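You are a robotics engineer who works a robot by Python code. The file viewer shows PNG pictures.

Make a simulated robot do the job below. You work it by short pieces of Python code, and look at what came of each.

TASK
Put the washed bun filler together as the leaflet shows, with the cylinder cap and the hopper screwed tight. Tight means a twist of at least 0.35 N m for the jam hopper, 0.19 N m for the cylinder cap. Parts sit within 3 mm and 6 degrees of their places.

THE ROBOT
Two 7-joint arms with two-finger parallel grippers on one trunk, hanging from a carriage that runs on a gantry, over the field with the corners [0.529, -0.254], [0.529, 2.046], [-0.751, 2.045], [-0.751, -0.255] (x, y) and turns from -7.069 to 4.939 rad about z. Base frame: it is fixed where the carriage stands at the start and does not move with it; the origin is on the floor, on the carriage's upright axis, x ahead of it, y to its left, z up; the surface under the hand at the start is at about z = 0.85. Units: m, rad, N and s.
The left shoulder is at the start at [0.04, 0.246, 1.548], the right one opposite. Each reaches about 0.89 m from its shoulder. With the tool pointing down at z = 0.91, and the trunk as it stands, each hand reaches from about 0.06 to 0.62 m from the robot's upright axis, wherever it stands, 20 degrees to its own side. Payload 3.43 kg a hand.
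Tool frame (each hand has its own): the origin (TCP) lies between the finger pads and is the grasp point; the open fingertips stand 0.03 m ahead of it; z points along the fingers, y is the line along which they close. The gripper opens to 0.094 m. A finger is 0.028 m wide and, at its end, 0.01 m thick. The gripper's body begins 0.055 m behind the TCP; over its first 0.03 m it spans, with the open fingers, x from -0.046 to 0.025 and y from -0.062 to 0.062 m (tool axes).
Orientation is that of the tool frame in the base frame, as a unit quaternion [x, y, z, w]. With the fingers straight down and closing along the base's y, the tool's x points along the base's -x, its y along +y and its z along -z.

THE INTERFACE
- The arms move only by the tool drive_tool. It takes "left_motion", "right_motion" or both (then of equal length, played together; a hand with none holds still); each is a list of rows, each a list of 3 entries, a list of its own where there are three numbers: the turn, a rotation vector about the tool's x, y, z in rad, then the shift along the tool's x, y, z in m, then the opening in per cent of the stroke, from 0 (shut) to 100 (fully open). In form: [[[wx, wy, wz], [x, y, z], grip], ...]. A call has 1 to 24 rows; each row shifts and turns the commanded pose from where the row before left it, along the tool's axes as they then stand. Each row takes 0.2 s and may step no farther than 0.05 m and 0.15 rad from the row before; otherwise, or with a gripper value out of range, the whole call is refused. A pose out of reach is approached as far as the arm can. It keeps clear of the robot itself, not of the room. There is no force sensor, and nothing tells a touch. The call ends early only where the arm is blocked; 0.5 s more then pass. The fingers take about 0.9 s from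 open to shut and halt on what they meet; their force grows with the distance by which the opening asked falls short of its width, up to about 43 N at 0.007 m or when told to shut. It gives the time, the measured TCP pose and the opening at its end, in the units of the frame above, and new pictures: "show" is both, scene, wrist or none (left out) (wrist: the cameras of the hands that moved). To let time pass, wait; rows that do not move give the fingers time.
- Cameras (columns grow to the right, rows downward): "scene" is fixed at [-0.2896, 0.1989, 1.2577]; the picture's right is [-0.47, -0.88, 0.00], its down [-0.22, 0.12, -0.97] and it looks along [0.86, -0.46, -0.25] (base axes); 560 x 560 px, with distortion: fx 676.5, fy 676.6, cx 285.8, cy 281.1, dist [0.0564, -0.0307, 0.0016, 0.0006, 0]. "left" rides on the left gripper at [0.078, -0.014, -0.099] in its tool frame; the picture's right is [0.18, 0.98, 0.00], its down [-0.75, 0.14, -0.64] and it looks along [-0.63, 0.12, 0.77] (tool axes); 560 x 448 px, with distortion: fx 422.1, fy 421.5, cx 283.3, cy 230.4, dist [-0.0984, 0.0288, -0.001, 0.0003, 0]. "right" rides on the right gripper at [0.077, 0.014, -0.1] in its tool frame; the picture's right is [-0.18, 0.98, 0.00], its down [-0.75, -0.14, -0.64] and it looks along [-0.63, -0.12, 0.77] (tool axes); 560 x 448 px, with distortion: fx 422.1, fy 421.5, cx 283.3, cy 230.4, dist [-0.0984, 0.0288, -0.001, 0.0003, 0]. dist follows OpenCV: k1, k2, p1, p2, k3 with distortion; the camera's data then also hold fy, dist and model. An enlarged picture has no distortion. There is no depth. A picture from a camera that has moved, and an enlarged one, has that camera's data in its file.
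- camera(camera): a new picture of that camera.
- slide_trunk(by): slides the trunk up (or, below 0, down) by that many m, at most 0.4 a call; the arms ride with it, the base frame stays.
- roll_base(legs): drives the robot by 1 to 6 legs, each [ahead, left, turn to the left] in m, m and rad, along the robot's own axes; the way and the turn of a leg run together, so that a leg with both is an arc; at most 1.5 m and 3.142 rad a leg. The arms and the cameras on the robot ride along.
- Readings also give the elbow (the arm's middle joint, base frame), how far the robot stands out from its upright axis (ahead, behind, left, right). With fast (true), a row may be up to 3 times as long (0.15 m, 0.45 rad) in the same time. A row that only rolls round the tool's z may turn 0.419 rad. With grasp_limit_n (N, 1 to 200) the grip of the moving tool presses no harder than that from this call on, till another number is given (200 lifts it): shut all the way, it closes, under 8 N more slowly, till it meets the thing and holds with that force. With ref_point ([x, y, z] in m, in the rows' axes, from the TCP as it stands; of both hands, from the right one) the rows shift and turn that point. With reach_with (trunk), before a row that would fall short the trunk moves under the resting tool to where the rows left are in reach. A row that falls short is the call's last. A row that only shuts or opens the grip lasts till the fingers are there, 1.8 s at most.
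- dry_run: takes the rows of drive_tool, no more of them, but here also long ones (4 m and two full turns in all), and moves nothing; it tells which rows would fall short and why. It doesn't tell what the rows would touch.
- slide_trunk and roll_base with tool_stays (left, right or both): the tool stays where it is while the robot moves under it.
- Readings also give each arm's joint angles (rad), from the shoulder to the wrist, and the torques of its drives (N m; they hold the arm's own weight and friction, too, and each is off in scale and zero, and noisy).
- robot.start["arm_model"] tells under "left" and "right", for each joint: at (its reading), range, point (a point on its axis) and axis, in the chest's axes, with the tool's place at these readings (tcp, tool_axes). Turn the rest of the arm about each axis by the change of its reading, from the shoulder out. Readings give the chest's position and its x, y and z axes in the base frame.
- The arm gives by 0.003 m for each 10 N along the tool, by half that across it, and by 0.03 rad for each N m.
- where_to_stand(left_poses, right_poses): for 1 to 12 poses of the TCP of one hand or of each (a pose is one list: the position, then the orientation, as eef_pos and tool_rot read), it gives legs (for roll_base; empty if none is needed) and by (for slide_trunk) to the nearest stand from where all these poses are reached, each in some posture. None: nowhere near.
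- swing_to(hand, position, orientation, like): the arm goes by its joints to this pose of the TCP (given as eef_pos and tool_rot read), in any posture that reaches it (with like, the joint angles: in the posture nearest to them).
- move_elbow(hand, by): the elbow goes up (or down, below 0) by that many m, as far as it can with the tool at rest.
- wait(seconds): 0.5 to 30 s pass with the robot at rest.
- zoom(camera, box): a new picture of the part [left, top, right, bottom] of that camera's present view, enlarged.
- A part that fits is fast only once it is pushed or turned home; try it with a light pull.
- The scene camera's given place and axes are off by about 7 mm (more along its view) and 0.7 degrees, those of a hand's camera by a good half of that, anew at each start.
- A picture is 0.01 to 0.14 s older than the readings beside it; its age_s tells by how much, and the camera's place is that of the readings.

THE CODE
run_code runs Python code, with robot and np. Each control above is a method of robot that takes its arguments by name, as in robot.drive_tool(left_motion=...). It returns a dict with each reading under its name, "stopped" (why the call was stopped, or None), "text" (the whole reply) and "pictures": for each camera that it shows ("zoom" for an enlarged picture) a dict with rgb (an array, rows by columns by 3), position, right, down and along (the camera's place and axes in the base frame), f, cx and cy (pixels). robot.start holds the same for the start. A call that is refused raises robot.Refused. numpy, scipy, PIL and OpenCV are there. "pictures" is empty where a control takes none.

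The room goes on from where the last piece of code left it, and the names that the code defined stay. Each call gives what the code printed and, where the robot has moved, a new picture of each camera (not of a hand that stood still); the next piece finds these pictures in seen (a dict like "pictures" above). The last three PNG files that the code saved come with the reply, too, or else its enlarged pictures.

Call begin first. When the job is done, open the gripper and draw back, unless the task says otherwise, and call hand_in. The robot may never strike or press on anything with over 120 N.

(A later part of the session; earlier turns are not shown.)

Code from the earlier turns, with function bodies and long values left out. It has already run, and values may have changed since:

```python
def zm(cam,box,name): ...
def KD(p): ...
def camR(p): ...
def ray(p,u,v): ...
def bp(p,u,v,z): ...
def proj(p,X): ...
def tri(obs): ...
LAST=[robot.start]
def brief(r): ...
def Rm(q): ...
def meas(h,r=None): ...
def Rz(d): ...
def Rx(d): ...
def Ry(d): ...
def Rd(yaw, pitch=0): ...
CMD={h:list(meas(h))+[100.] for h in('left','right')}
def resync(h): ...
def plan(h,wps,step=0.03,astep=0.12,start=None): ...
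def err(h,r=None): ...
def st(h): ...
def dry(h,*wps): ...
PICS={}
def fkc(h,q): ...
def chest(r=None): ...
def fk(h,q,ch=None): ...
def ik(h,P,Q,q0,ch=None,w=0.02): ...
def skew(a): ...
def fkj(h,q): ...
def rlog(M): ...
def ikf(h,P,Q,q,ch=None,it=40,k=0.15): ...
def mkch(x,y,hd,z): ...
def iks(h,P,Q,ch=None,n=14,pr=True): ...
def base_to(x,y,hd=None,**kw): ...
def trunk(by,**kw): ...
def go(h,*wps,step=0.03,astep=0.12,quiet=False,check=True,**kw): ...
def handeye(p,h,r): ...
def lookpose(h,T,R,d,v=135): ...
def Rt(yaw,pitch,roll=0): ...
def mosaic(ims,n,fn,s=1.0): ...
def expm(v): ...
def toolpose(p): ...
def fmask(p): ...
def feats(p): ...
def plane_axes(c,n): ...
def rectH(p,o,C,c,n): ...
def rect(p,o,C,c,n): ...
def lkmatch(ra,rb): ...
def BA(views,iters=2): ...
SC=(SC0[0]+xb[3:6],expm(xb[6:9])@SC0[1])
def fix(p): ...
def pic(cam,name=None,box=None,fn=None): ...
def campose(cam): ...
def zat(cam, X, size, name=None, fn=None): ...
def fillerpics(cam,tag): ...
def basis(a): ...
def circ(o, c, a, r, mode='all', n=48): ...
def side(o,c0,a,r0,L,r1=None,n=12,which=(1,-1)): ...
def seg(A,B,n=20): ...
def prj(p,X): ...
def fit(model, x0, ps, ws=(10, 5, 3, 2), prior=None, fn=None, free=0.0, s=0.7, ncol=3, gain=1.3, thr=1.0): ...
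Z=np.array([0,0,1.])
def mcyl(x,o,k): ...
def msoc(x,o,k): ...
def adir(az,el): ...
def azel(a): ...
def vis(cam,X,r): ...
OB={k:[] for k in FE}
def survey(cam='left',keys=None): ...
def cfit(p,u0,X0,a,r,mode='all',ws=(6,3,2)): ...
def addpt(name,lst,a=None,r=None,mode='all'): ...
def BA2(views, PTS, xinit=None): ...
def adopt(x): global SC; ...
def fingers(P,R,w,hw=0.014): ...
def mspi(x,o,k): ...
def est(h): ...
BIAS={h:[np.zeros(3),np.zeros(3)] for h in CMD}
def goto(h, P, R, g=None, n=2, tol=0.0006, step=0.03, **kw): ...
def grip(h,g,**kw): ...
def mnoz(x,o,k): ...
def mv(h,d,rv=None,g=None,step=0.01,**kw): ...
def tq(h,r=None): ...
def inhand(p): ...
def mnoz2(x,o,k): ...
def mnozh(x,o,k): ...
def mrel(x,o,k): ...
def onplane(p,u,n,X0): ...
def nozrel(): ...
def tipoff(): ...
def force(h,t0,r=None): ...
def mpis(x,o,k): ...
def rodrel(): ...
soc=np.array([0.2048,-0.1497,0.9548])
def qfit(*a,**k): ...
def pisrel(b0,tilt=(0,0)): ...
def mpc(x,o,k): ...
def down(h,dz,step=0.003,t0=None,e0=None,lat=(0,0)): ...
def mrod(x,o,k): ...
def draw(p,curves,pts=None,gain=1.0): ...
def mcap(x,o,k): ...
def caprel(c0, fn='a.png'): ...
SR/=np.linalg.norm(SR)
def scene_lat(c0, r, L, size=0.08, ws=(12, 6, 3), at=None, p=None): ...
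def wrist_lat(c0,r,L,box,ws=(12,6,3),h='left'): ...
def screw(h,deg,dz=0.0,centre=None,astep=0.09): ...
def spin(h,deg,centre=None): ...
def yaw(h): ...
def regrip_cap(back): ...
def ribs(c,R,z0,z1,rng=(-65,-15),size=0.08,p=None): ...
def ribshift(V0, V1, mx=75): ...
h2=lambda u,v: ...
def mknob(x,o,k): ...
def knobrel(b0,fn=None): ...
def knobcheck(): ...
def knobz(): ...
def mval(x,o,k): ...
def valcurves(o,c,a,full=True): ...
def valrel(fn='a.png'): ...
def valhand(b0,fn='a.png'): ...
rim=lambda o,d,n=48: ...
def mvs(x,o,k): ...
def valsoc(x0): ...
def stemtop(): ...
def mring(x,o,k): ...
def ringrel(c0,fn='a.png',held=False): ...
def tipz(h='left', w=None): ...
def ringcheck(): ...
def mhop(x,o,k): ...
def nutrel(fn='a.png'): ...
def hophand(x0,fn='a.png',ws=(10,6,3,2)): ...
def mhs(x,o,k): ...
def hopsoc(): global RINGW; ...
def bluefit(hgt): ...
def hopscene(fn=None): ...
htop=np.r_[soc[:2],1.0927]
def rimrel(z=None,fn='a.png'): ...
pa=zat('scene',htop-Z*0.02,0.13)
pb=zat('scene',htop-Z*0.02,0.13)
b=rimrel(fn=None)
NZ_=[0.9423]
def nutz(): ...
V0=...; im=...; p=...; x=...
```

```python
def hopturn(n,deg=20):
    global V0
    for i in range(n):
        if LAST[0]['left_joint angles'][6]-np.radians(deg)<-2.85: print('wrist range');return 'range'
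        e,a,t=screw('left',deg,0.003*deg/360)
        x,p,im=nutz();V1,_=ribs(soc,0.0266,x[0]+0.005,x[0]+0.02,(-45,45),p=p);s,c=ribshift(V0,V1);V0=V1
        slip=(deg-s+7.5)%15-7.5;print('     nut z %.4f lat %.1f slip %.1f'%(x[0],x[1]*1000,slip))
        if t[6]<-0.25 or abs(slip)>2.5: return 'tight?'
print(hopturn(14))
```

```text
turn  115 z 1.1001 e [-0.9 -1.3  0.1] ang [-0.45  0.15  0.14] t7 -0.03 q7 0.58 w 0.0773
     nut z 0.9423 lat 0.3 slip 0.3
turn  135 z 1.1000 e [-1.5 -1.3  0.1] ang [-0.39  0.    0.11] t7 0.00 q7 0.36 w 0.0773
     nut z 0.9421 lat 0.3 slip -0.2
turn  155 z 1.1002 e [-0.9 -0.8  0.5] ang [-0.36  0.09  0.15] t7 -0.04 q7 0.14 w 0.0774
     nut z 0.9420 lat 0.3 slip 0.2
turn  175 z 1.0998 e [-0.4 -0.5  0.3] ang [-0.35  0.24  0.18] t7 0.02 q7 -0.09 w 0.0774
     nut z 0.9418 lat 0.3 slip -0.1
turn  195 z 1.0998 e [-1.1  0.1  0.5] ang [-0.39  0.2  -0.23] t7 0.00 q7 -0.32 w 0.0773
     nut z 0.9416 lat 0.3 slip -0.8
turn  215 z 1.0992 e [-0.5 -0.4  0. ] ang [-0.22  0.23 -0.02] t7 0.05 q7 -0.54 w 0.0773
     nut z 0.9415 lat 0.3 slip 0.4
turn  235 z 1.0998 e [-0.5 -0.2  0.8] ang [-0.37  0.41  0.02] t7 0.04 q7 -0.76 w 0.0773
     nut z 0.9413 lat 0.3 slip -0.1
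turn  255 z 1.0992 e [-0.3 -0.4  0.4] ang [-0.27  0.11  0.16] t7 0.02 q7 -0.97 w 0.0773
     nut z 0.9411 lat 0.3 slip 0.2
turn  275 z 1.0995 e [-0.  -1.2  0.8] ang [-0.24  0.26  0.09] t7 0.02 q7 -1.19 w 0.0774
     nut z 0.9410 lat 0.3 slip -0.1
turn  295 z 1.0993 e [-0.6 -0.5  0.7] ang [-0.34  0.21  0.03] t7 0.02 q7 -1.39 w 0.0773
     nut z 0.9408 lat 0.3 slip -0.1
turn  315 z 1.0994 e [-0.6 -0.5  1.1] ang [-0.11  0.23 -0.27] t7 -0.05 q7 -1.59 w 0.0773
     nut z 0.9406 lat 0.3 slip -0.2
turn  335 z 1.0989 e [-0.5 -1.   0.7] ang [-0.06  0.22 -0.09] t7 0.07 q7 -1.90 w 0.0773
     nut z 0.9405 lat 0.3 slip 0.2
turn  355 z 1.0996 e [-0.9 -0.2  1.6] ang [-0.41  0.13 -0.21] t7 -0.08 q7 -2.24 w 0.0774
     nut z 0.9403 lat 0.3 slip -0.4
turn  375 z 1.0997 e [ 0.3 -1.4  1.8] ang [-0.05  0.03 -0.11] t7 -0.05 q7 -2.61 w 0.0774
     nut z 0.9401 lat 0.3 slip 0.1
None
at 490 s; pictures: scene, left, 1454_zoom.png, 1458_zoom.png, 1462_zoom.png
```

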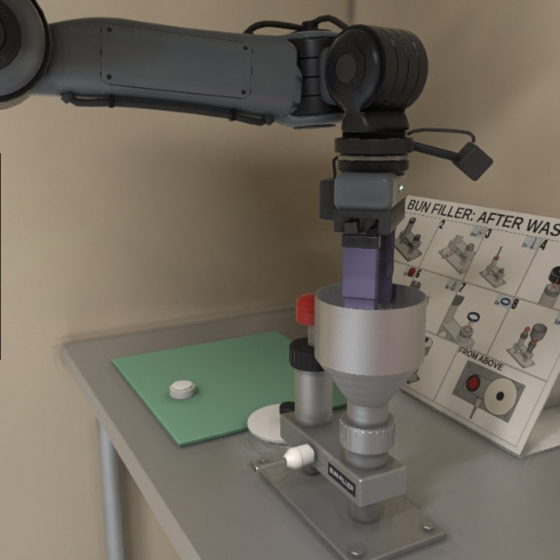

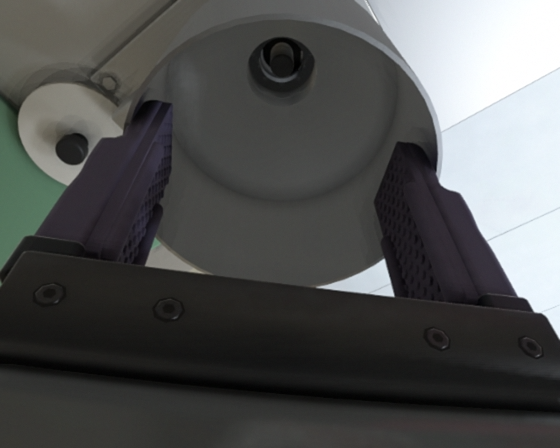

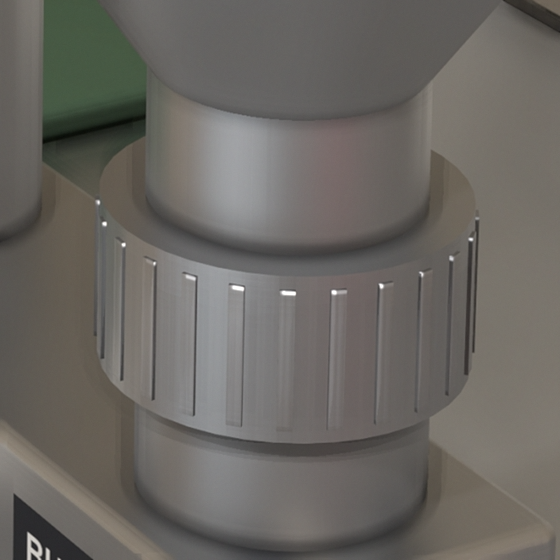

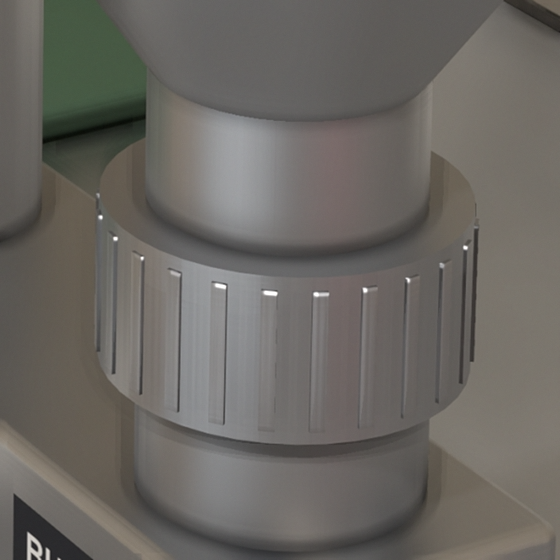

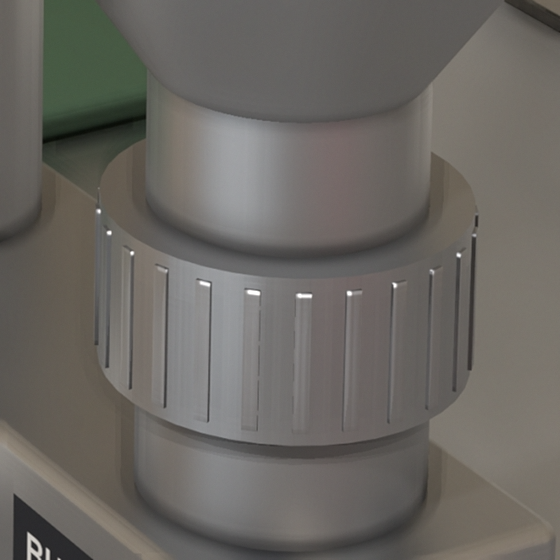

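```python
grip('left',68)
spin('left',355)
htop[2]=1.0887
b=rimrel()
mv('left',CMD['left'][1]@[b[0]*0.7,b[1]*0.7,0],quiet=True);b=rimrel()
grip('left',78);grip('left',83.5)
x,p,im=nutz();V0,_=ribs(soc,0.0266,x[0]+0.005,x[0]+0.02,(-45,45),p=p)
r_=hopturn(11,20)
if r_ is None: r_=hopturn(14,10)
print(r_)
x,p,im=nutz();mosaic([im,zat('scene',htop-Z*0.02,0.13)['rgb']],2,'a.png')
```

```text
grip 0.0653 None
t497.2 left cmd [ 0.2046 -0.1487  1.0979] err mm [0.3 0.9 2.7] deg [ 0.02  0.18 -0.16] w 0.0636 q [ 0.34 -0.11 -0.54  1.25  1.21 -1.66  1.58] elb [0.3  0.16 1.31]
rim centre in tool [ 0.6601 -0.5095 12.1588] world [ 0.2051 -0.1494  1.0883  0.0508]
rim centre in tool [-0.0761  1.0347 12.4651] world [ 0.2045 -0.1498  1.088   0.0508]
grip 0.0736 None
grip 0.076 None
turn  395 z 1.1006 e [ 0.6 -1.   2.9] ang [ 0.06  0.06 -0.1 ] t7 -0.01 q7 1.38 w 0.076
     nut z 0.9400 lat 0.3 slip 0.3
turn  415 z 1.1006 e [ 0.  -0.9  3.1] ang [-0.02  0.04 -0.32] t7 -0.04 q7 1.17 w 0.076
     nut z 0.9398 lat 0.3 slip -0.2
turn  435 z 1.0997 e [-0.2 -0.8  2.3] ang [-0.01  0.09 -0.15] t7 0.02 q7 0.96 w 0.076
     nut z 0.9396 lat 0.3 slip 0.2
turn  455 z 1.0993 e [-0.2 -1.7  2.1] ang [-0.02 -0.03 -0.06] t7 -0.05 q7 0.74 w 0.076
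     nut z 0.9395 lat 0.3 slip 0.0
turn  475 z 1.0998 e [-0.3 -1.4  2.7] ang [ 0.05 -0.05  0.16] t7 0.07 q7 0.53 w 0.076
     nut z 0.9393 lat 0.3 slip 0.4
turn  495 z 1.0995 e [-1.5 -1.7  2.7] ang [-0.13 -0.06 -0.25] t7 0.00 q7 0.30 w 0.076
     nut z 0.9392 lat 0.3 slip -0.6
turn  515 z 1.0994 e [-1.9 -1.3  2.8] ang [-0.36  0.01 -0.06] t7 0.07 q7 0.08 w 0.076
     nut z 0.9390 lat 0.3 slip 0.3
turn  535 z 1.0992 e [-1.4 -1.1  2.7] ang [-0.22  0.1   0.03] t7 0.05 q7 -0.14 w 0.076
     nut z 0.9388 lat 0.3 slip 0.1
turn  555 z 1.0993 e [-1.6 -0.5  3. ] ang [-0.25  0.27 -0.16] t7 0.02 q7 -0.37 w 0.076
     nut z 0.9387 lat 0.3 slip 0.0
turn  575 z 1.0990 e [-1.4 -0.1  2.8] ang [-0.13  0.14 -0.3 ] t7 0.17 q7 -0.59 w 0.076
     nut z 0.9385 lat 0.3 slip -0.4
turn  595 z 1.0997 e [-0.9 -0.3  3.7] ang [-0.2   0.37 -0.24] t7 -0.01 q7 -0.81 w 0.076
     nut z 0.9383 lat 0.3 slip 0.2
turn  605 z 1.0986 e [-1.1 -0.3  2.7] ang [-0.11  0.34  0.14] t7 0.10 q7 -0.92 w 0.0761
     nut z 0.9383 lat 0.3 slip 0.5
turn  615 z 1.0994 e [-1.   0.   3.6] ang [-0.14  0.15 -0.24] t7 0.00 q7 -1.03 w 0.0761
     nut z 0.9381 lat 0.3 slip -0.6
turn  625 z 1.0988 e [-0.8 -0.7  3. ] ang [-0.21  0.21 -0.19] t7 0.09 q7 -1.14 w 0.0761
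     nut z 0.9381 lat 0.3 slip 0.1
turn  635 z 1.0995 e [-0.9 -0.3  3.8] ang [-0.23  0.09 -0.17] t7 0.01 q7 -1.24 w 0.0761
     nut z 0.9380 lat 0.3 slip -0.2
turn  645 z 1.0992 e [-0.7  0.   3.6] ang [-0.22  0.09 -0.06] t7 0.01 q7 -1.34 w 0.0761
     nut z 0.9379 lat 0.3 slip 0.2
turn  655 z 1.0992 e [-0.7 -0.1  3.7] ang [-0.19  0.25 -0.12] t7 0.07 q7 -1.45 w 0.0761
     nut z 0.9378 lat 0.3 slip -0.1
turn  665 z 1.0984 e [-0.  -0.6  2.9] ang [-0.16  0.23 -0.18] t7 0.00 q7 -1.54 w 0.0761
     nut z 0.9378 lat 0.3 slip -0.1
turn  675 z 1.0986 e [-0.3  0.3  3.3] ang [-0.02  0.23 -0.03] t7 0.10 q7 -1.64 w 0.0761
     nut z 0.9377 lat 0.3 slip 0.2
turn  685 z 1.0980 e [-0.4 -0.2  2.8] ang [ 0.15  0.25 -0.26] t7 -0.01 q7 -1.80 w 0.0761
     nut z 0.9376 lat 0.3 slip -0.3
turn  695 z 1.0993 e [-0.4 -0.   4.1] ang [-0.07  0.27  0.12] t7 -0.06 q7 -2.02 w 0.0761
     nut z 0.9375 lat 0.3 slip 0.3
turn  705 z 1.0986 e [-0.8 -0.3  3.5] ang [-0.04  0.25  0.06] t7 0.06 q7 -2.18 w 0.0761
     nut z 0.9374 lat 0.3 slip 0.0
turn  715 z 1.0982 e [-0.3 -0.8  3.2] ang [0.02 0.28 0.76] t7 -0.52 q7 -2.30 w 0.0763
     nut z 0.9373 lat 0.3 slip 0.9
tight?
at 520 s; pictures: scene, left, a.png
```

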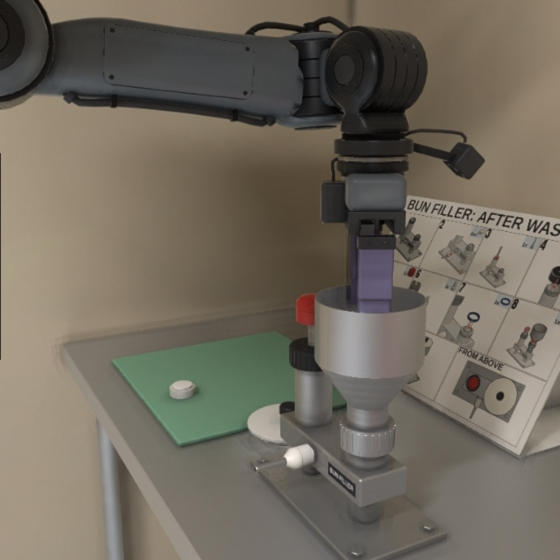

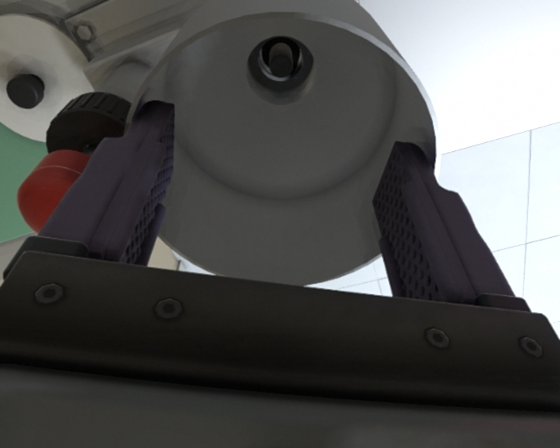

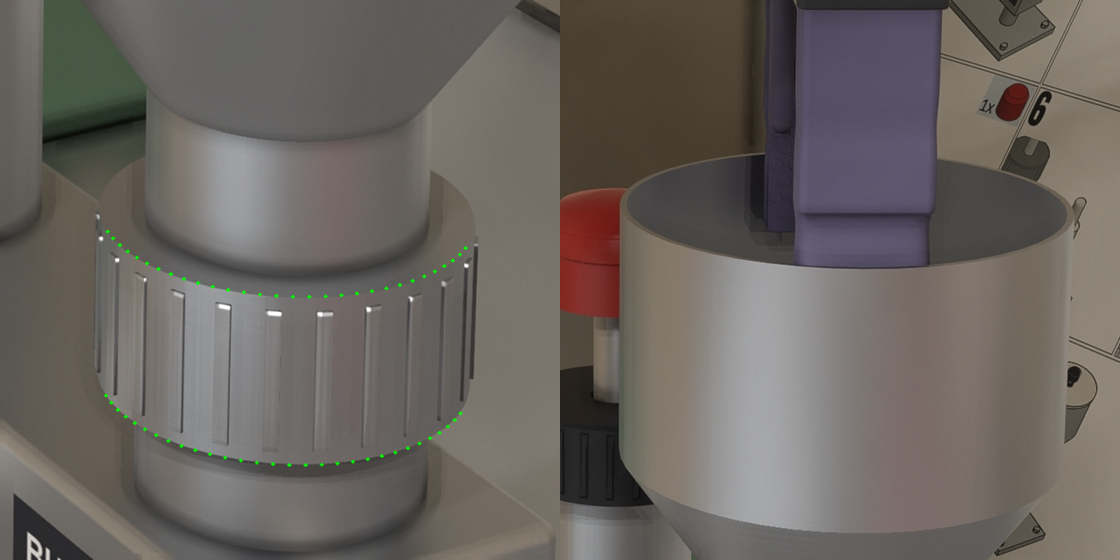

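```python
x,p,im=nutz();Vr,_=ribs(soc,0.0266,x[0]+0.005,x[0]+0.02,(-45,45),p=p)
for i in range(10):
    e,a,t=screw('left',1.0,0)
    x,p,im=nutz();V1,_=ribs(soc,0.0266,x[0]+0.005,x[0]+0.02,(-45,45),p=p);print('     nut turned',ribshift(Vr,V1),'z',x)
    if t[6]<-0.85: break
mosaic([im,zat('scene',htop-Z*0.02,0.13)['rgb']],2,'a.png')
```

```text
turn  716 z 1.0989 e [-0.6 -0.5  3.9] ang [-0.02  0.2   1.06] t7 -0.49 q7 -2.31 w 0.0763
     nut turned (np.float64(0.8), np.float64(0.9893651276139671)) z [0.9373 0.0003]
turn  717 z 1.0986 e [-0.8 -0.3  3.6] ang [-0.06  0.28  1.25] t7 -0.54 q7 -2.32 w 0.0763
     nut turned (np.float64(1.4000000000000001), np.float64(0.984444031636197)) z [0.9373 0.0003]
turn  718 z 1.0983 e [-0.3 -0.8  3.2] ang [-0.03  0.29  1.38] t7 -0.53 q7 -2.37 w 0.0763
     nut turned (np.float64(2.5), np.float64(0.9812995417174446)) z [0.9373 0.0003]
turn  719 z 1.0985 e [-0.5 -1.   3.5] ang [-0.01  0.25  1.04] t7 -0.64 q7 -2.38 w 0.0761
     nut turned (np.float64(3.8000000000000003), np.float64(0.9746552750082489)) z [0.9373 0.0003]
turn  720 z 1.0987 e [-0.5 -0.6  3.7] ang [-0.03  0.34  1.31] t7 -0.51 q7 -2.38 w 0.0761
     nut turned (np.float64(4.4), np.float64(0.968142610058155)) z [0.9373 0.0003]
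turn  721 z 1.0984 e [-1.2 -0.9  3.4] ang [-0.01  0.09  1.08] t7 -0.46 q7 -2.40 w 0.0761
     nut turned (np.float64(5.7), np.float64(0.9410205925795184)) z [0.9373 0.0003]
turn  722 z 1.0988 e [-0.9 -0.7  3.7] ang [-0.02  0.2   1.34] t7 -0.51 q7 -2.40 w 0.0761
     nut turned (np.float64(6.2), np.float64(0.9362313937784921)) z [0.9373 0.0003]
turn  723 z 1.0989 e [-0.9 -0.3  3.9] ang [-0.18  0.16  1.8 ] t7 -1.00 q7 -2.40 w 0.0761
     nut turned (np.float64(6.6000000000000005), np.float64(0.9308341238604637)) z [0.9373 0.0003]
at 524 s; pictures: scene, left, a.png
```

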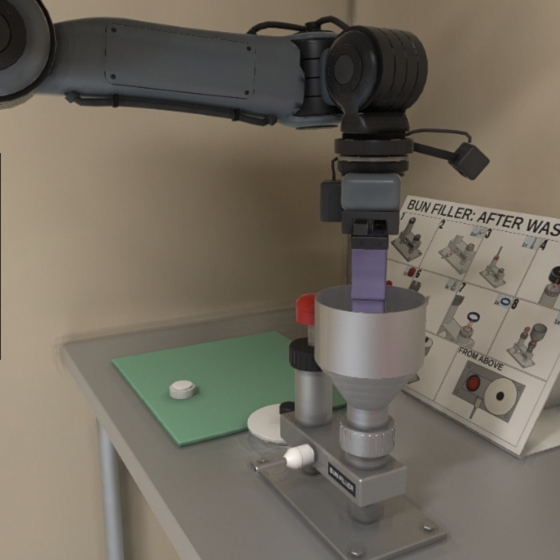

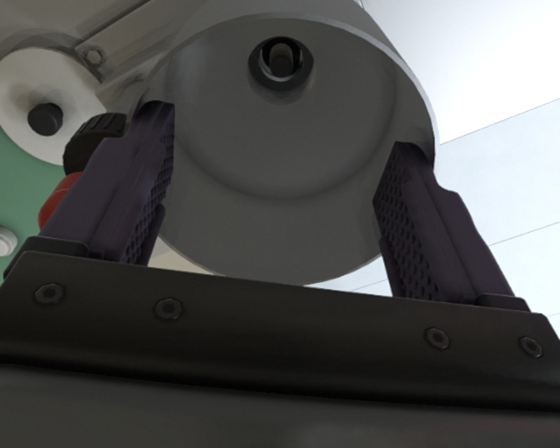

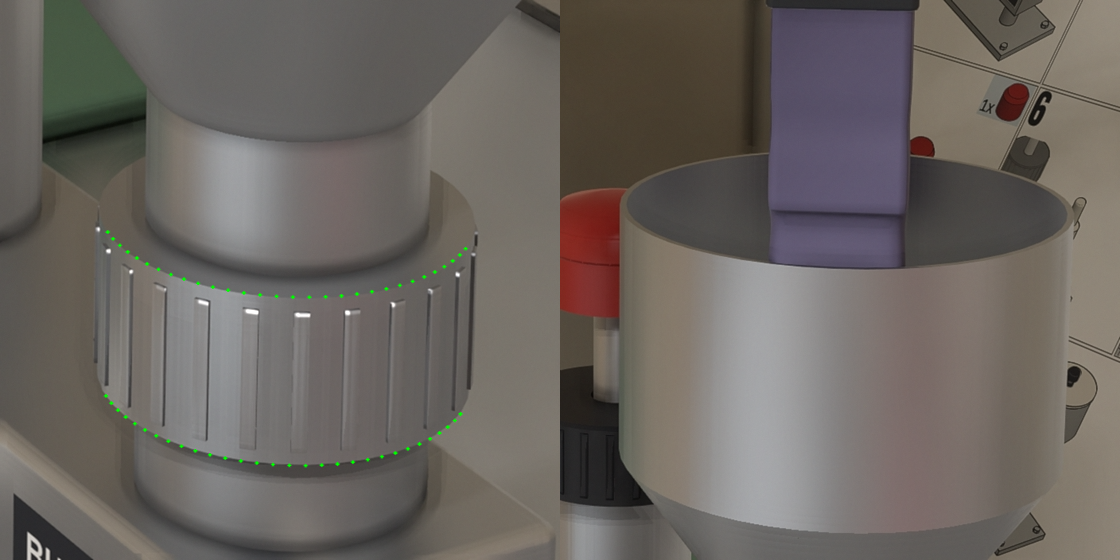

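```python
screw('left',-1.7,0)
grip('left',60)
x,p,im=nutz();V1,_=ribs(soc,0.0266,x[0]+0.005,x[0]+0.02,(-45,45),p=p);print('nut after release',ribshift(Vr,V1),x)
spin('left',60-yaw('left'))
mv('left',[0,0,0.05],step=0.01)
hp=zat('scene',htop-Z*0.03,0.14,fn='c.png')
lid=tri([(PICS['lid1'],226,205),(OB['lid'][0],*h2(118,120)),(OB['lid'][1],*h2(141,120))]);print(lid)
go('left',([0.30,-0.13,1.15],Rd(45)),([0.43,-0.16,1.13],Rd(40)))
base_to(0.22,0.27,tool_stays='left');BIAS['left']=[np.zeros(3),np.zeros(3)]
go('left',([lid[0][0]+0.003,lid[0][1],1.0],Rd(40),50),step=0.02)
p1=pic('left',None,[150,0,410,210],'a.png');p2=zat('scene',lid[0]-Z*0.01,0.14,fn='b.png')
```

```text
turn  721 z 1.0989 e [-0.9 -0.2  3.9] ang [-0.21  0.17  0.11] t7 0.13 q7 -2.40 w 0.0761
grip 0.0563 None
nut after release (np.float64(6.6000000000000005), np.float64(0.9351569771453108)) [0.9373 0.0003]
t528.7 left cmd [ 0.2045 -0.1492  1.095 ] err mm [-0.4  0.8  4.8] deg [0.16 0.08 0.16] w 0.0563 q [ 0.21 -0.07 -0.36  1.44  0.17 -1.66 -0.35] elb [0.32 0.2  1.29]
t530.7 left cmd [ 0.2045 -0.1492  1.145 ] err mm [0.9 0.3 6.1] deg [ 0.1   0.17 -0.41] w 0.0563 q [ 0.3   0.   -0.56  1.51  0.7  -1.82 -0.7 ] elb [0.33 0.17 1.29]
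(array([ 0.4108, -0.1719,  0.8906]), array([0.0014, 0.0005, 0.0018]))
t533.0 left cmd [ 0.43 -0.16  1.13] err mm [-0.4 -0.7  3.5] deg [-0.04  0.11  0.13] w 0.0563 q [ 0.23  0.09  0.    1.51  0.49 -1.76 -1.4 ] elb [0.38 0.19 1.29]
t 536.4 stopped None
left [ 0.4301 -0.157   1.1342] [0.939 0.343 0.    0.001] w 0.0563 q [ 0.08   0.117 -0.339  1.733  0.606 -1.813 -1.152] elb [0.4988 0.1824 1.2811]
right [-0.1788 -0.1565  1.3763] [0.699 0.715 0.    0.   ] w 0.0939 q [-0.541  2.328  0.171  2.007 -0.852  0.372  2.429] elb [-0.263   0.0746  1.8021]
base [0.2209, 0.2741, -1.55] out [0.49, 0.094, 0.34, 0.572] chest [0.2212, 0.2743, 1.6142]
t538.3 left cmd [ 0.4138 -0.1719  1.    ] err mm [-1.3 -0.3 -0.8] deg [ 0.51 -0.06  0.13] w 0.047 q [ 0.12 -0.1  -0.14  1.27  0.48 -1.39 -1.21] elb [0.43 0.17 1.28]
at 538 s; pictures: scene, right, left, c.png, a.png, b.png
```

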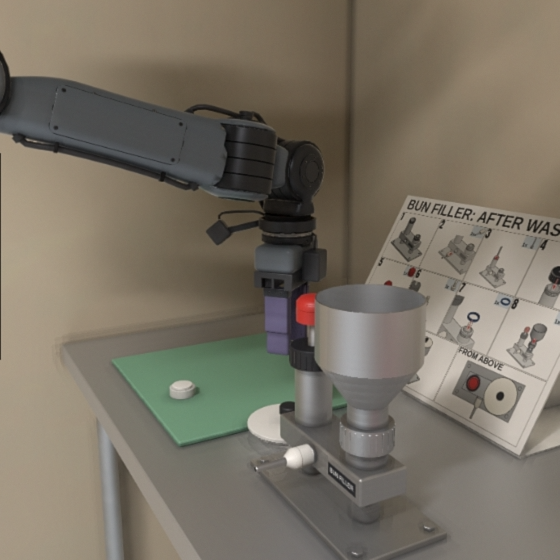

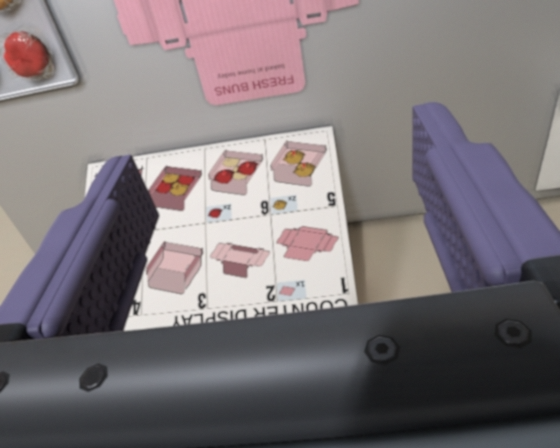

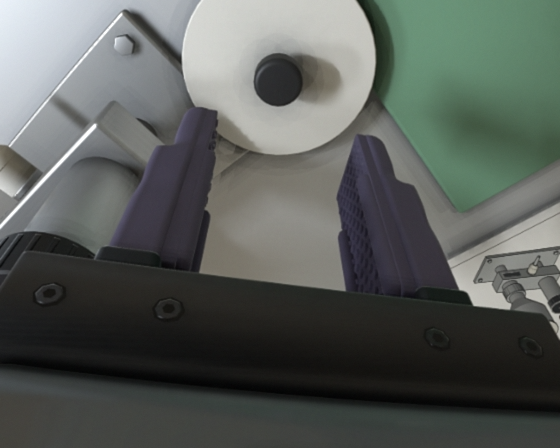

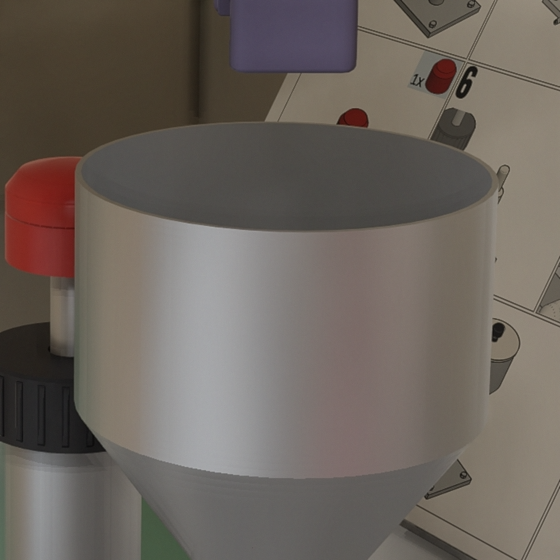

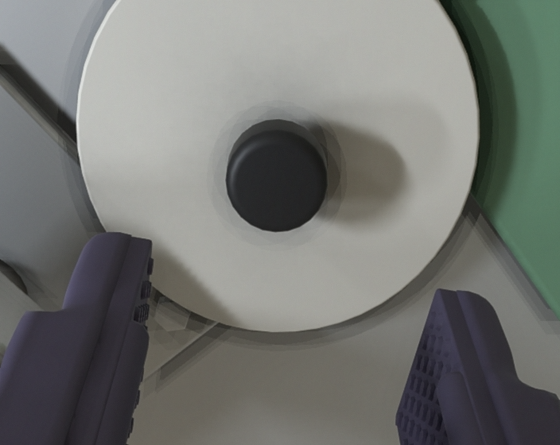

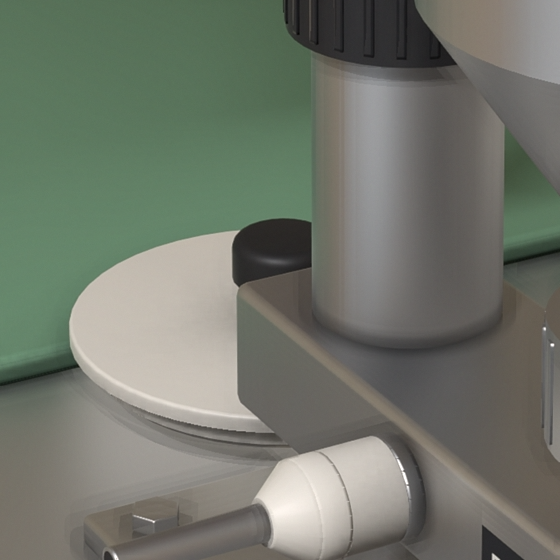

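```python
def mlid(x,o,k):
    c=x[:3];a=np.array([x[3],x[4],1.]);a/=np.linalg.norm(a);R,hk,rk=x[5:8]
    kn=[circ(o,c+a*(hk-0.001),a,rk-0.0005,(110,250),n=30)]
    if k==0: return [circ(o,c,a,R,(-150,-45),n=40),circ(o,c,a,R,(45,120),n=40),circ(o,c,a,R,(150,200),n=20)]+kn
    if k==1: return [circ(o,c,a,R,(190,265),n=40),circ(o,c-a*x[8],a,R,(280,340),n=40),circ(o,c+a*(hk-0.001),a,rk-0.0005,(170,250),n=20)]
    return [circ(o,c,a,R,(70,290),n=80)]+kn
xl=fit(mlid,[0.411,-0.172,0.865,0,0,0.0535,0.0255,0.012,0.004],[p1,p2,OB['lid'][0],PICS['lid1']],ws=(14,8,5,3,2),fn='a.png',s=0.9,ncol=2,free=0.0007,prior=[.003]*3+[.02,.02]+[.003]*4,gain=1.2);print(p1['tool'][0])
```

```text
fit [ 0.4105 -0.1728  0.8693 -0.0068 -0.0001  0.0538  0.0221  0.013   0.0107] med res mm 0.051 ('shifts', [[-0.4, 0.1, -0.6], [-0.0, -0.0, 1.6], [0.1, 0.0, -0.0], [1.0, -0.1, 0.1]])
[ 0.413  -0.172   0.9989]
at 538 s; pictures: a.png
```

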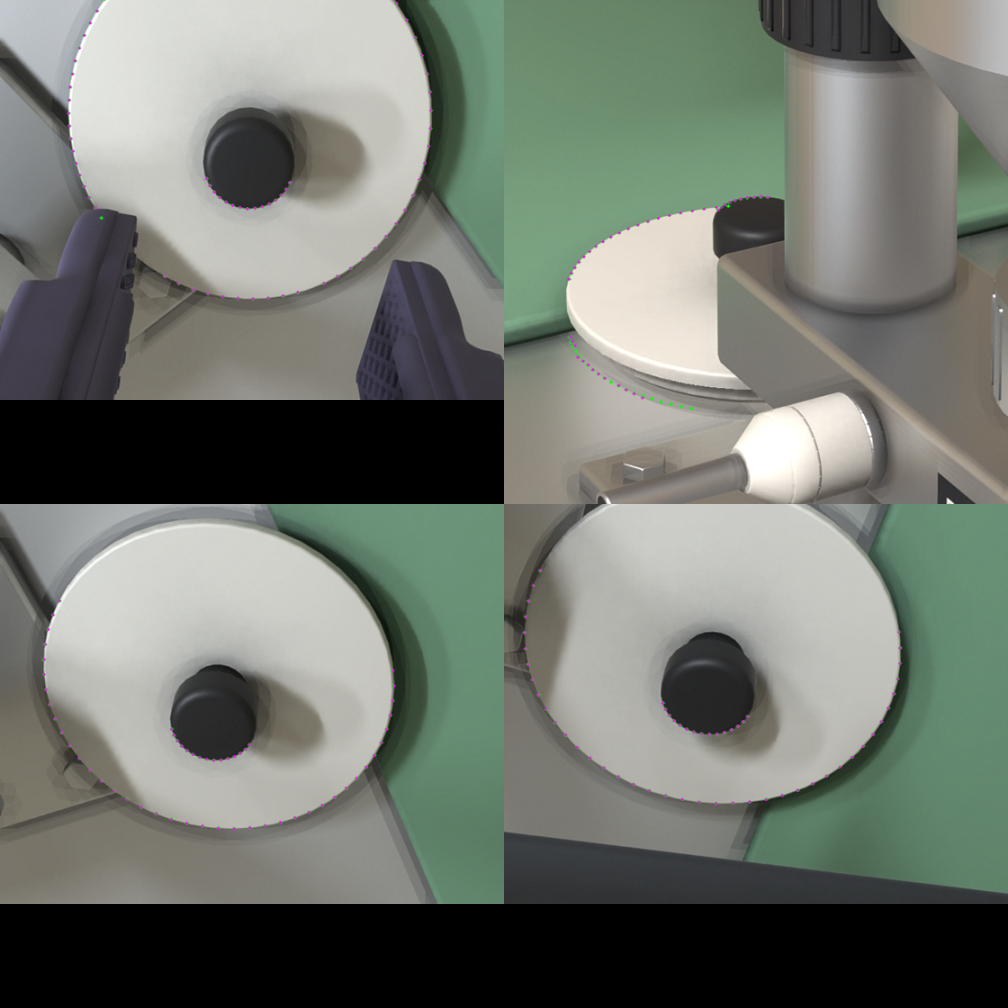

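```python
ld=xl[:3].copy();Rl=Rd(10)
go('left',(np.r_[ld[:2],0.99],Rl))
goto('left',np.r_[ld[:2],0.925],Rl,tol=0.0015,n=1,step=0.01)
def lidrel(c0=None,fn='a.png',held=False):
    p=pic('left',None,[110,0,470,290]);q=inhand(p);P,R=p['tool']
    c0=R.T@(ld-P) if c0 is None else c0
    def m(x,o,k):
        c=x[:3];cv=[circ(o,c+Z*0.0036,-Z,0.054,(-55,55),n=100),circ(o,c-Z*0.0211,-Z,0.0125,(125,235),n=40)]
        return cv
    x=qfit(m,c0,[q],ws=(12,8,4,2),prior=[.003,.003,.001],fn=fn,s=1,ncol=1,gain=1.2);print('lid top centre in tool',x*1000);return x
b=lidrel()
mv('left',Rl@(b-[0,0,0.0345]),step=0.004);b=lidrel();print(est('left')[0])
if np.hypot(*b[:2])>0.0008: mv('left',Rl@[b[0],b[1],0]);b=lidrel()
```

```text
t539.8 left cmd [ 0.4105 -0.1728  0.99  ] err mm [-0.7 -0.4 -0.1] deg [ 0.13 -0.22 -0.24] w 0.047 q [ 0.11 -0.06 -0.16  1.25  0.2  -1.37 -1.46] elb [0.45 0.17 1.28]
t541.9 left at [ 0.4109 -0.1729  0.9249] off [ 0.4 -0.  -0.1] [ 0.16 -0.13 -0.17] bias [ 0.3 -0.1 -0. ] w 0.047 q [ 0.2  -0.09 -0.09  0.95  0.19 -1.15 -1.49] elb [0.44 0.14 1.29]
lid top centre in tool [-1.1195  0.3961 55.8032]
t543.4 left cmd [ 0.4091 -0.1732  0.9037] err mm [-0.9 -2.1 -1.3] deg [ 0.24 -0.2  -0.14] w 0.047 q [ 0.26 -0.1  -0.08  0.8   0.16 -1.06 -1.47] elb [0.43 0.13 1.29]
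lid top centre in tool [ 1.1593 -0.9428 33.7554]
[ 0.4088 -0.1747  0.9028]
t544.0 left cmd [ 0.4101 -0.1721  0.9037] err mm [-0.6  0.6 -1.1] deg [ 0.35 -0.19 -0.14] w 0.047 q [ 0.25 -0.1  -0.07  0.81  0.16 -1.06 -1.47] elb [0.43 0.13 1.29]
lid top centre in tool [-0.8198  1.1461 33.5463]
at 544 s; pictures: scene, left, a.png
```

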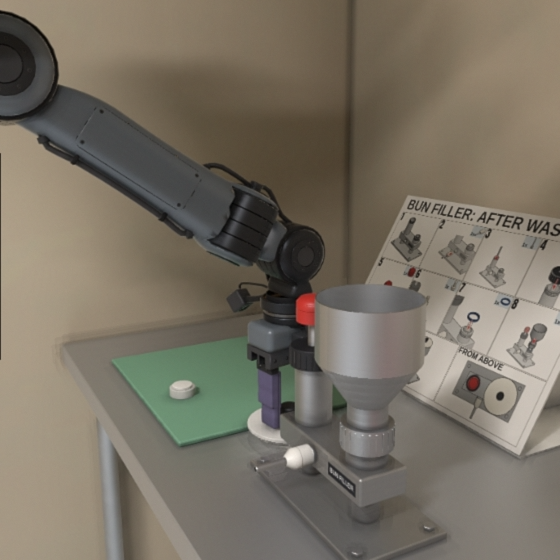

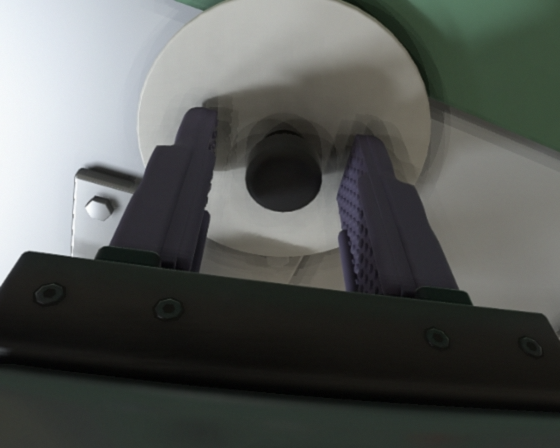

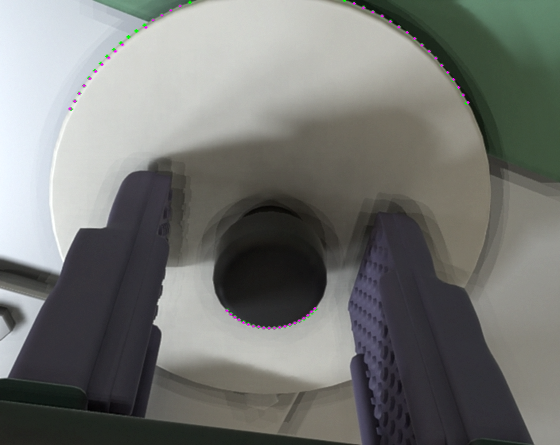

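```python
mv('left',Rl@[-0.0004,0.0006,0],quiet=True)
grip('left',34);grip('left',0,grasp_limit_n=10);grip('left',0,grasp_limit_n=200)
mv('left',[0,0,0.02],step=0.004)
lh=lidrel(np.array([-0.0005,0,0.0335]),fn=None)
go('left',([0.43,-0.16,0.98],Rl),([0.44,-0.10,1.08],Rl),step=0.02)
base_to(0.10,0.36,tool_stays='left');BIAS['left']=[np.zeros(3),np.zeros(3)]
go('left',([0.42,-0.11,1.16],Rd(10)),step=0.02)
lh=lidrel(lh,fn='b.png')
P,R=est('left');zat('scene',P+R@lh,0.14,fn='a.png');
dry('left',([0.205,-0.15,1.16],Rd(10)),([0.205,-0.15,1.16],Rd(55)));
```

```text
grip 0.0337 None
grip 0.0246 None
grip 0.0241 None
t548.5 left cmd [ 0.4098 -0.1728  0.9237] err mm [ 0.3 -0.9 -2.6] deg [ 0.23 -0.08  0.2 ] w 0.0241 q [ 0.2  -0.09 -0.09  0.93  0.18 -1.14 -1.47] elb [0.44 0.14 1.29]
lid top centre in tool [ 0.1887  0.4184 34.2896]
t551.0 left cmd [ 0.44 -0.1   1.08] err mm [ 0.6 -0.7  0.4] deg [ 0.12 -0.1   0.1 ] w 0.0241 q [-0.15  0.04 -0.17  1.8   0.21 -1.65 -1.45] elb [0.48 0.26 1.27]
t 554.6 stopped None
left [ 0.4378 -0.1     1.0799] [ 0.996  0.088  0.002 -0.001] w 0.0241 q [ 0.122  0.028  0.169  1.499  0.087 -1.627 -1.672] elb [0.3613 0.2532 1.2782]
right [-0.303  -0.0714  1.3753] [0.7   0.715 0.    0.   ] w 0.0939 q [-0.541  2.328  0.171  2.007 -0.852  0.374  2.429] elb [-0.3873  0.1625  1.8045]
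base [0.0964, 0.3623, -1.55] out [0.519, 0.094, 0.431, 0.572] chest [0.0984, 0.3602, 1.6135]
t556.2 left cmd [ 0.42 -0.11  1.16] err mm [-1.5 -0.2 -0.7] deg [ 0.12 -0.1  -0.02] w 0.0241 q [ 0.16  0.04  0.11  1.68  0.08 -1.84 -1.61] elb [0.37 0.24 1.29]
lid top centre in tool [ 0.1751  0.2407 34.3369]
every row is in reach
at 556 s; pictures: scene, right, left, b.png, a.png
```

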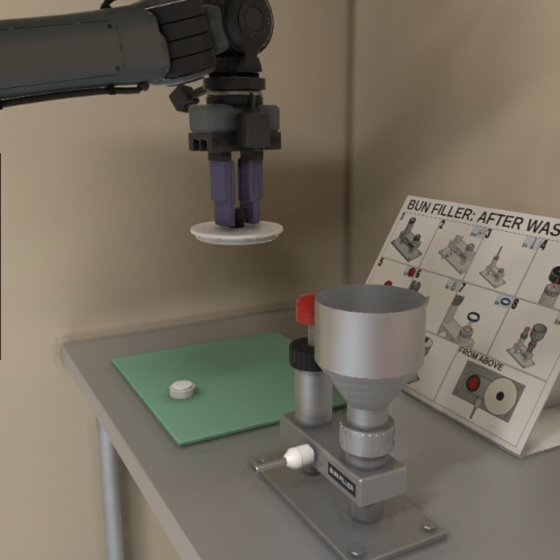

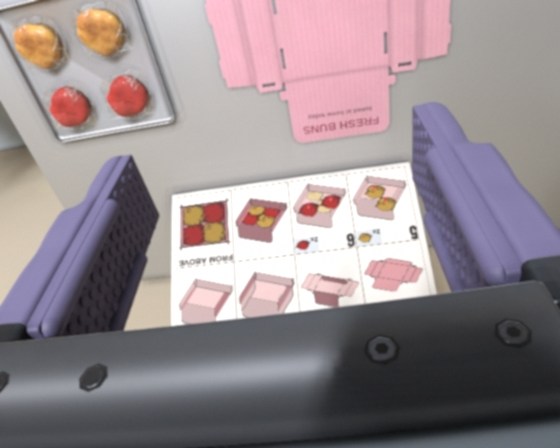

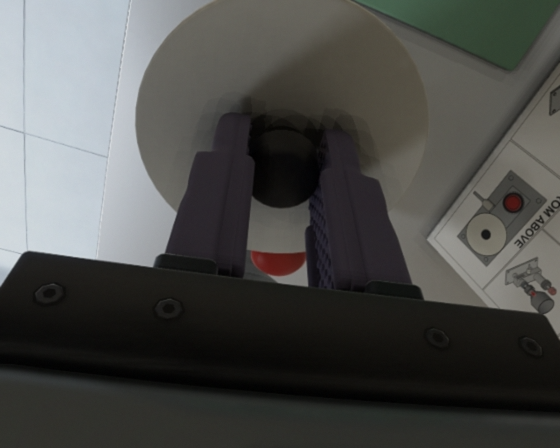

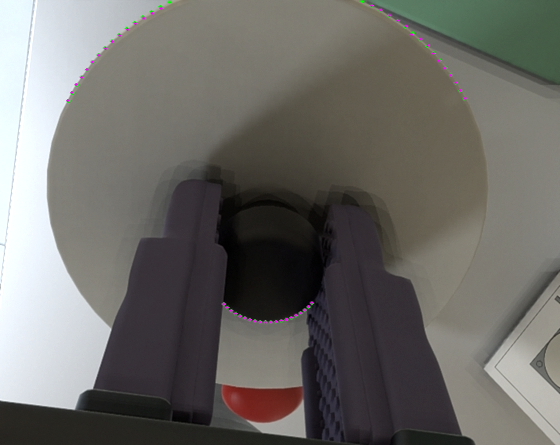

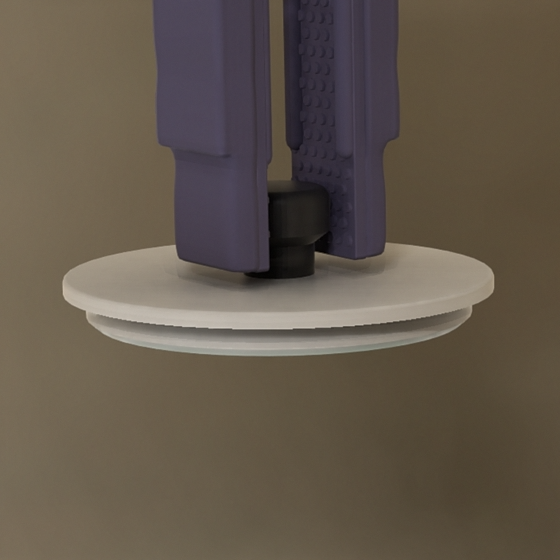

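```python
xr=fit(lambda x,o,k:[circ(o,x[:3],Z,0.0519,(100,260)),circ(o,x[:3],Z,0.0519,(-75,75)),side(o,x[:3]-Z*0.06,Z,0.0519,0.06)],np.r_[soc[:2],1.087],[hp],ws=(8,4,2),prior=[.0007,.0007,.003]);htop=xr.copy()
go('left',([0.205,-0.15,1.16],Rd(10)),([0.205,-0.15,1.16],Rd(55)),step=0.02)
goto('left',htop+Z*(0.047+0.011),Rd(55),tol=0.001,n=1,step=0.005)
def lidcheck():
    P,R=est('left');c=P+R@lh;p2=zat('scene',(c+htop)/2,0.125)
    def m(x,o,k):
        a=np.array([x[3],x[4],1.]);a/=np.linalg.norm(a);c=x[:3]
        return [circ(o,c-a*0.0005,a,0.0537,(100,150),n=30),circ(o,c-a*0.0005,a,0.0537,(210,260),n=30),circ(o,c-a*0.0045,a,0.054,(-80,80),n=70),side(o,c-a*0.0045,a,0.054,0.0035,n=5)]
    x=qfit(m,np.r_[c,0,0],[p2],ws=(10,6,3,2),prior=[.001,.001,.003,.02,.02])
    d=soc-SC[0];u=np.cross(d,Z);u/=np.linalg.norm(u)
    print('scene: lateral %.2f tilt'%((x[:3]-htop)@u*1000),np.degrees(x[3:]),'disc underside over rim %.1f'%((x[2]-0.0045-htop[2])*1000),'tool',(c-htop)*1000)
    p1=pic('left')
    mosaic([draw(p2,m(x,p2['position'],0),gain=1.2),p1['rgb']],2,'a.png');return x,u
x,u=lidcheck()
```

```text
fit [ 0.2109 -0.1539  1.0851] med res mm 0.080 
t560.2 left cmd [ 0.205 -0.15   1.16 ] err mm [-0.1 -1.2 -1.3] deg [-0.26 -0.    0.03] w 0.0241 q [ 0.34 -0.05 -0.44  1.45  0.45 -1.8  -0.64] elb [0.32 0.18 1.3 ]
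t561.8 left at [ 0.2094 -0.1542  1.1432] off [-1.5 -0.3  0. ] [-0.21  0.04 -0.05] bias [-0.1  0.9 -0.5] w 0.0241 q [ 0.34 -0.06 -0.4   1.4   0.44 -1.74 -0.66] elb [0.31 0.19 1.3 ]
scene: lateral 0.17 tilt [-2.6891  1.495 ] disc underside over rim 19.0 tool [-1.2266 -0.4039 23.6881]
at 562 s; pictures: scene, left, a.png
```

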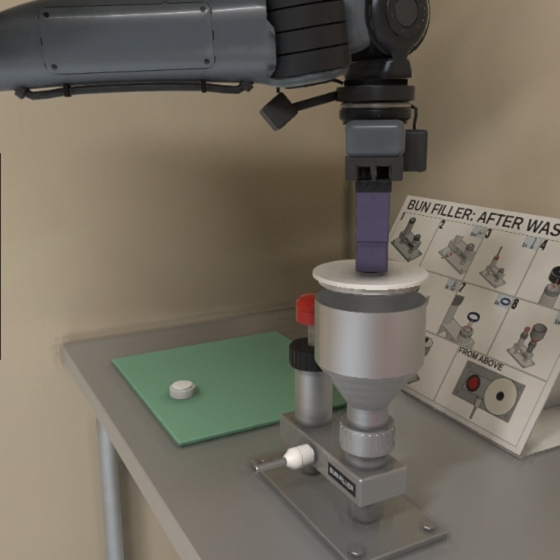

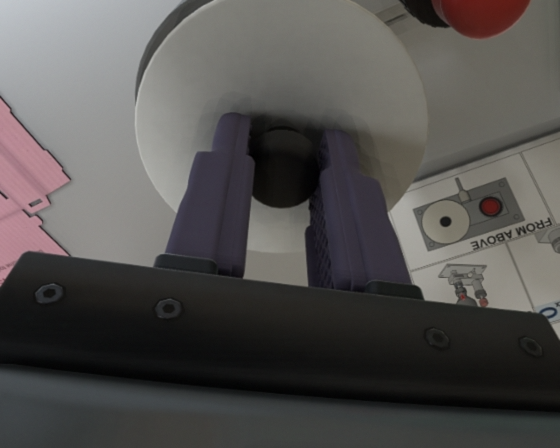

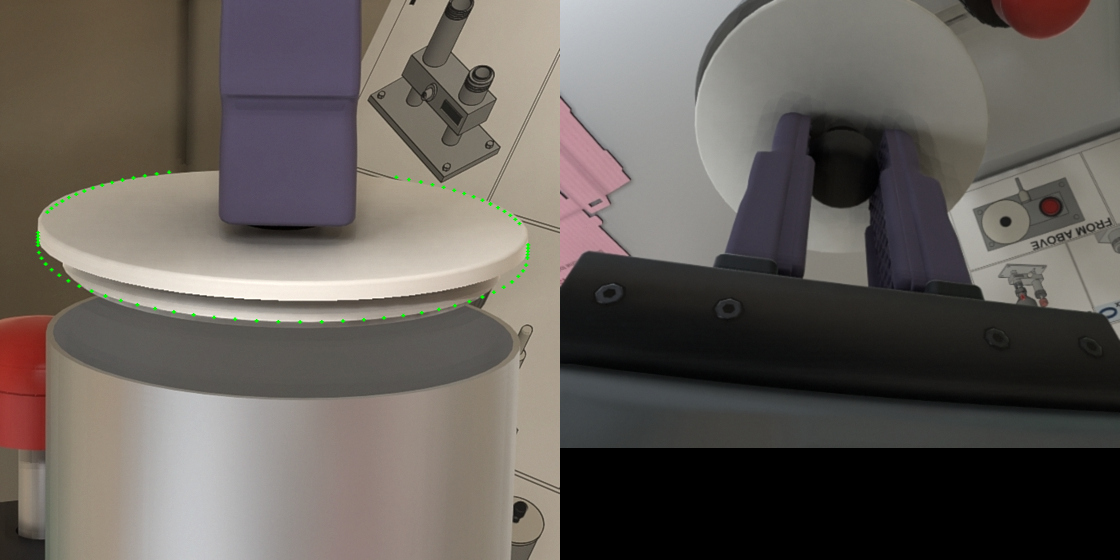

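```python
htop=np.array([0.2047,-0.1498,1.0873])
goto('left',htop+Z*(0.047+0.008),Rd(55),tol=0.001,n=1,step=0.004)
def lidcheck(dz=0.0):
    P,R=est('left');c=P+R@lh;p2=zat('scene',(c+htop)/2,0.125);d=soc-SC[0];u=np.cross(d,Z);u/=np.linalg.norm(u);v=np.cross(Z,u)
    def m(x,o,k):
        a=Z+u*x[2]+v*x[3];a/=np.linalg.norm(a);cc=np.r_[c[:2],x[1]]+u*x[0]
        return [circ(o,cc-a*0.0005,a,0.0537,(100,150),n=30),circ(o,cc-a*0.0005,a,0.0537,(210,260),n=30),circ(o,cc-a*0.0045,a,0.054,(-80,80),n=70),side(o,cc-a*0.0045,a,0.054,0.0035,n=5)]
    x=qfit(m,[0,c[2]+dz,0,0],[p2],ws=(6,4,3,2),prior=[.003,.003,.02,.02])
    mh=lambda y,o,k:[side(o,htop+u*y[0]-Z*0.05,Z,0.0519,0.035)]
    y=qfit(mh,[0],[p2],ws=(8,4,2),prior=[.003])
    print('scene: lid - hopper lateral %.2f'%(((c-htop)@u+x[0]-y[0])*1000),'tilt',np.degrees(x[2:]),'disc underside over rim %.1f'%((x[1]-0.0045-htop[2])*1000),'tool',(c-htop)*1000,'hopper lat',y*1000)
    p1=pic('left',None,[110,0,470,290])
    mosaic([draw(p2,m(x,p2['position'],0)+mh(y,p2['position'],0),gain=1.2),draw(p1,[circ(p1['position'],htop-Z*0.06,Z,0.0519,(-85,85),n=80)],gain=1.3)],2,'a.png',1.2);return x,u
x,u=lidcheck()
```

```text
t562.6 left at [ 0.2042 -0.1505  1.1428] off [-0.5 -0.7  0.5] [-0.22  0.01 -0.06] bias [-0.1  0.9 -0.5] w 0.0241 q [ 0.33 -0.06 -0.42  1.41  0.44 -1.75 -0.65] elb [0.31 0.19 1.3 ]
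scene: lid - hopper lateral 0.73 tilt [-0.1251  0.7915] disc underside over rim 16.3 tool [-0.2375 -0.8169 21.1228] hopper lat [0.361]
at 563 s; pictures: scene, left, a.png
```

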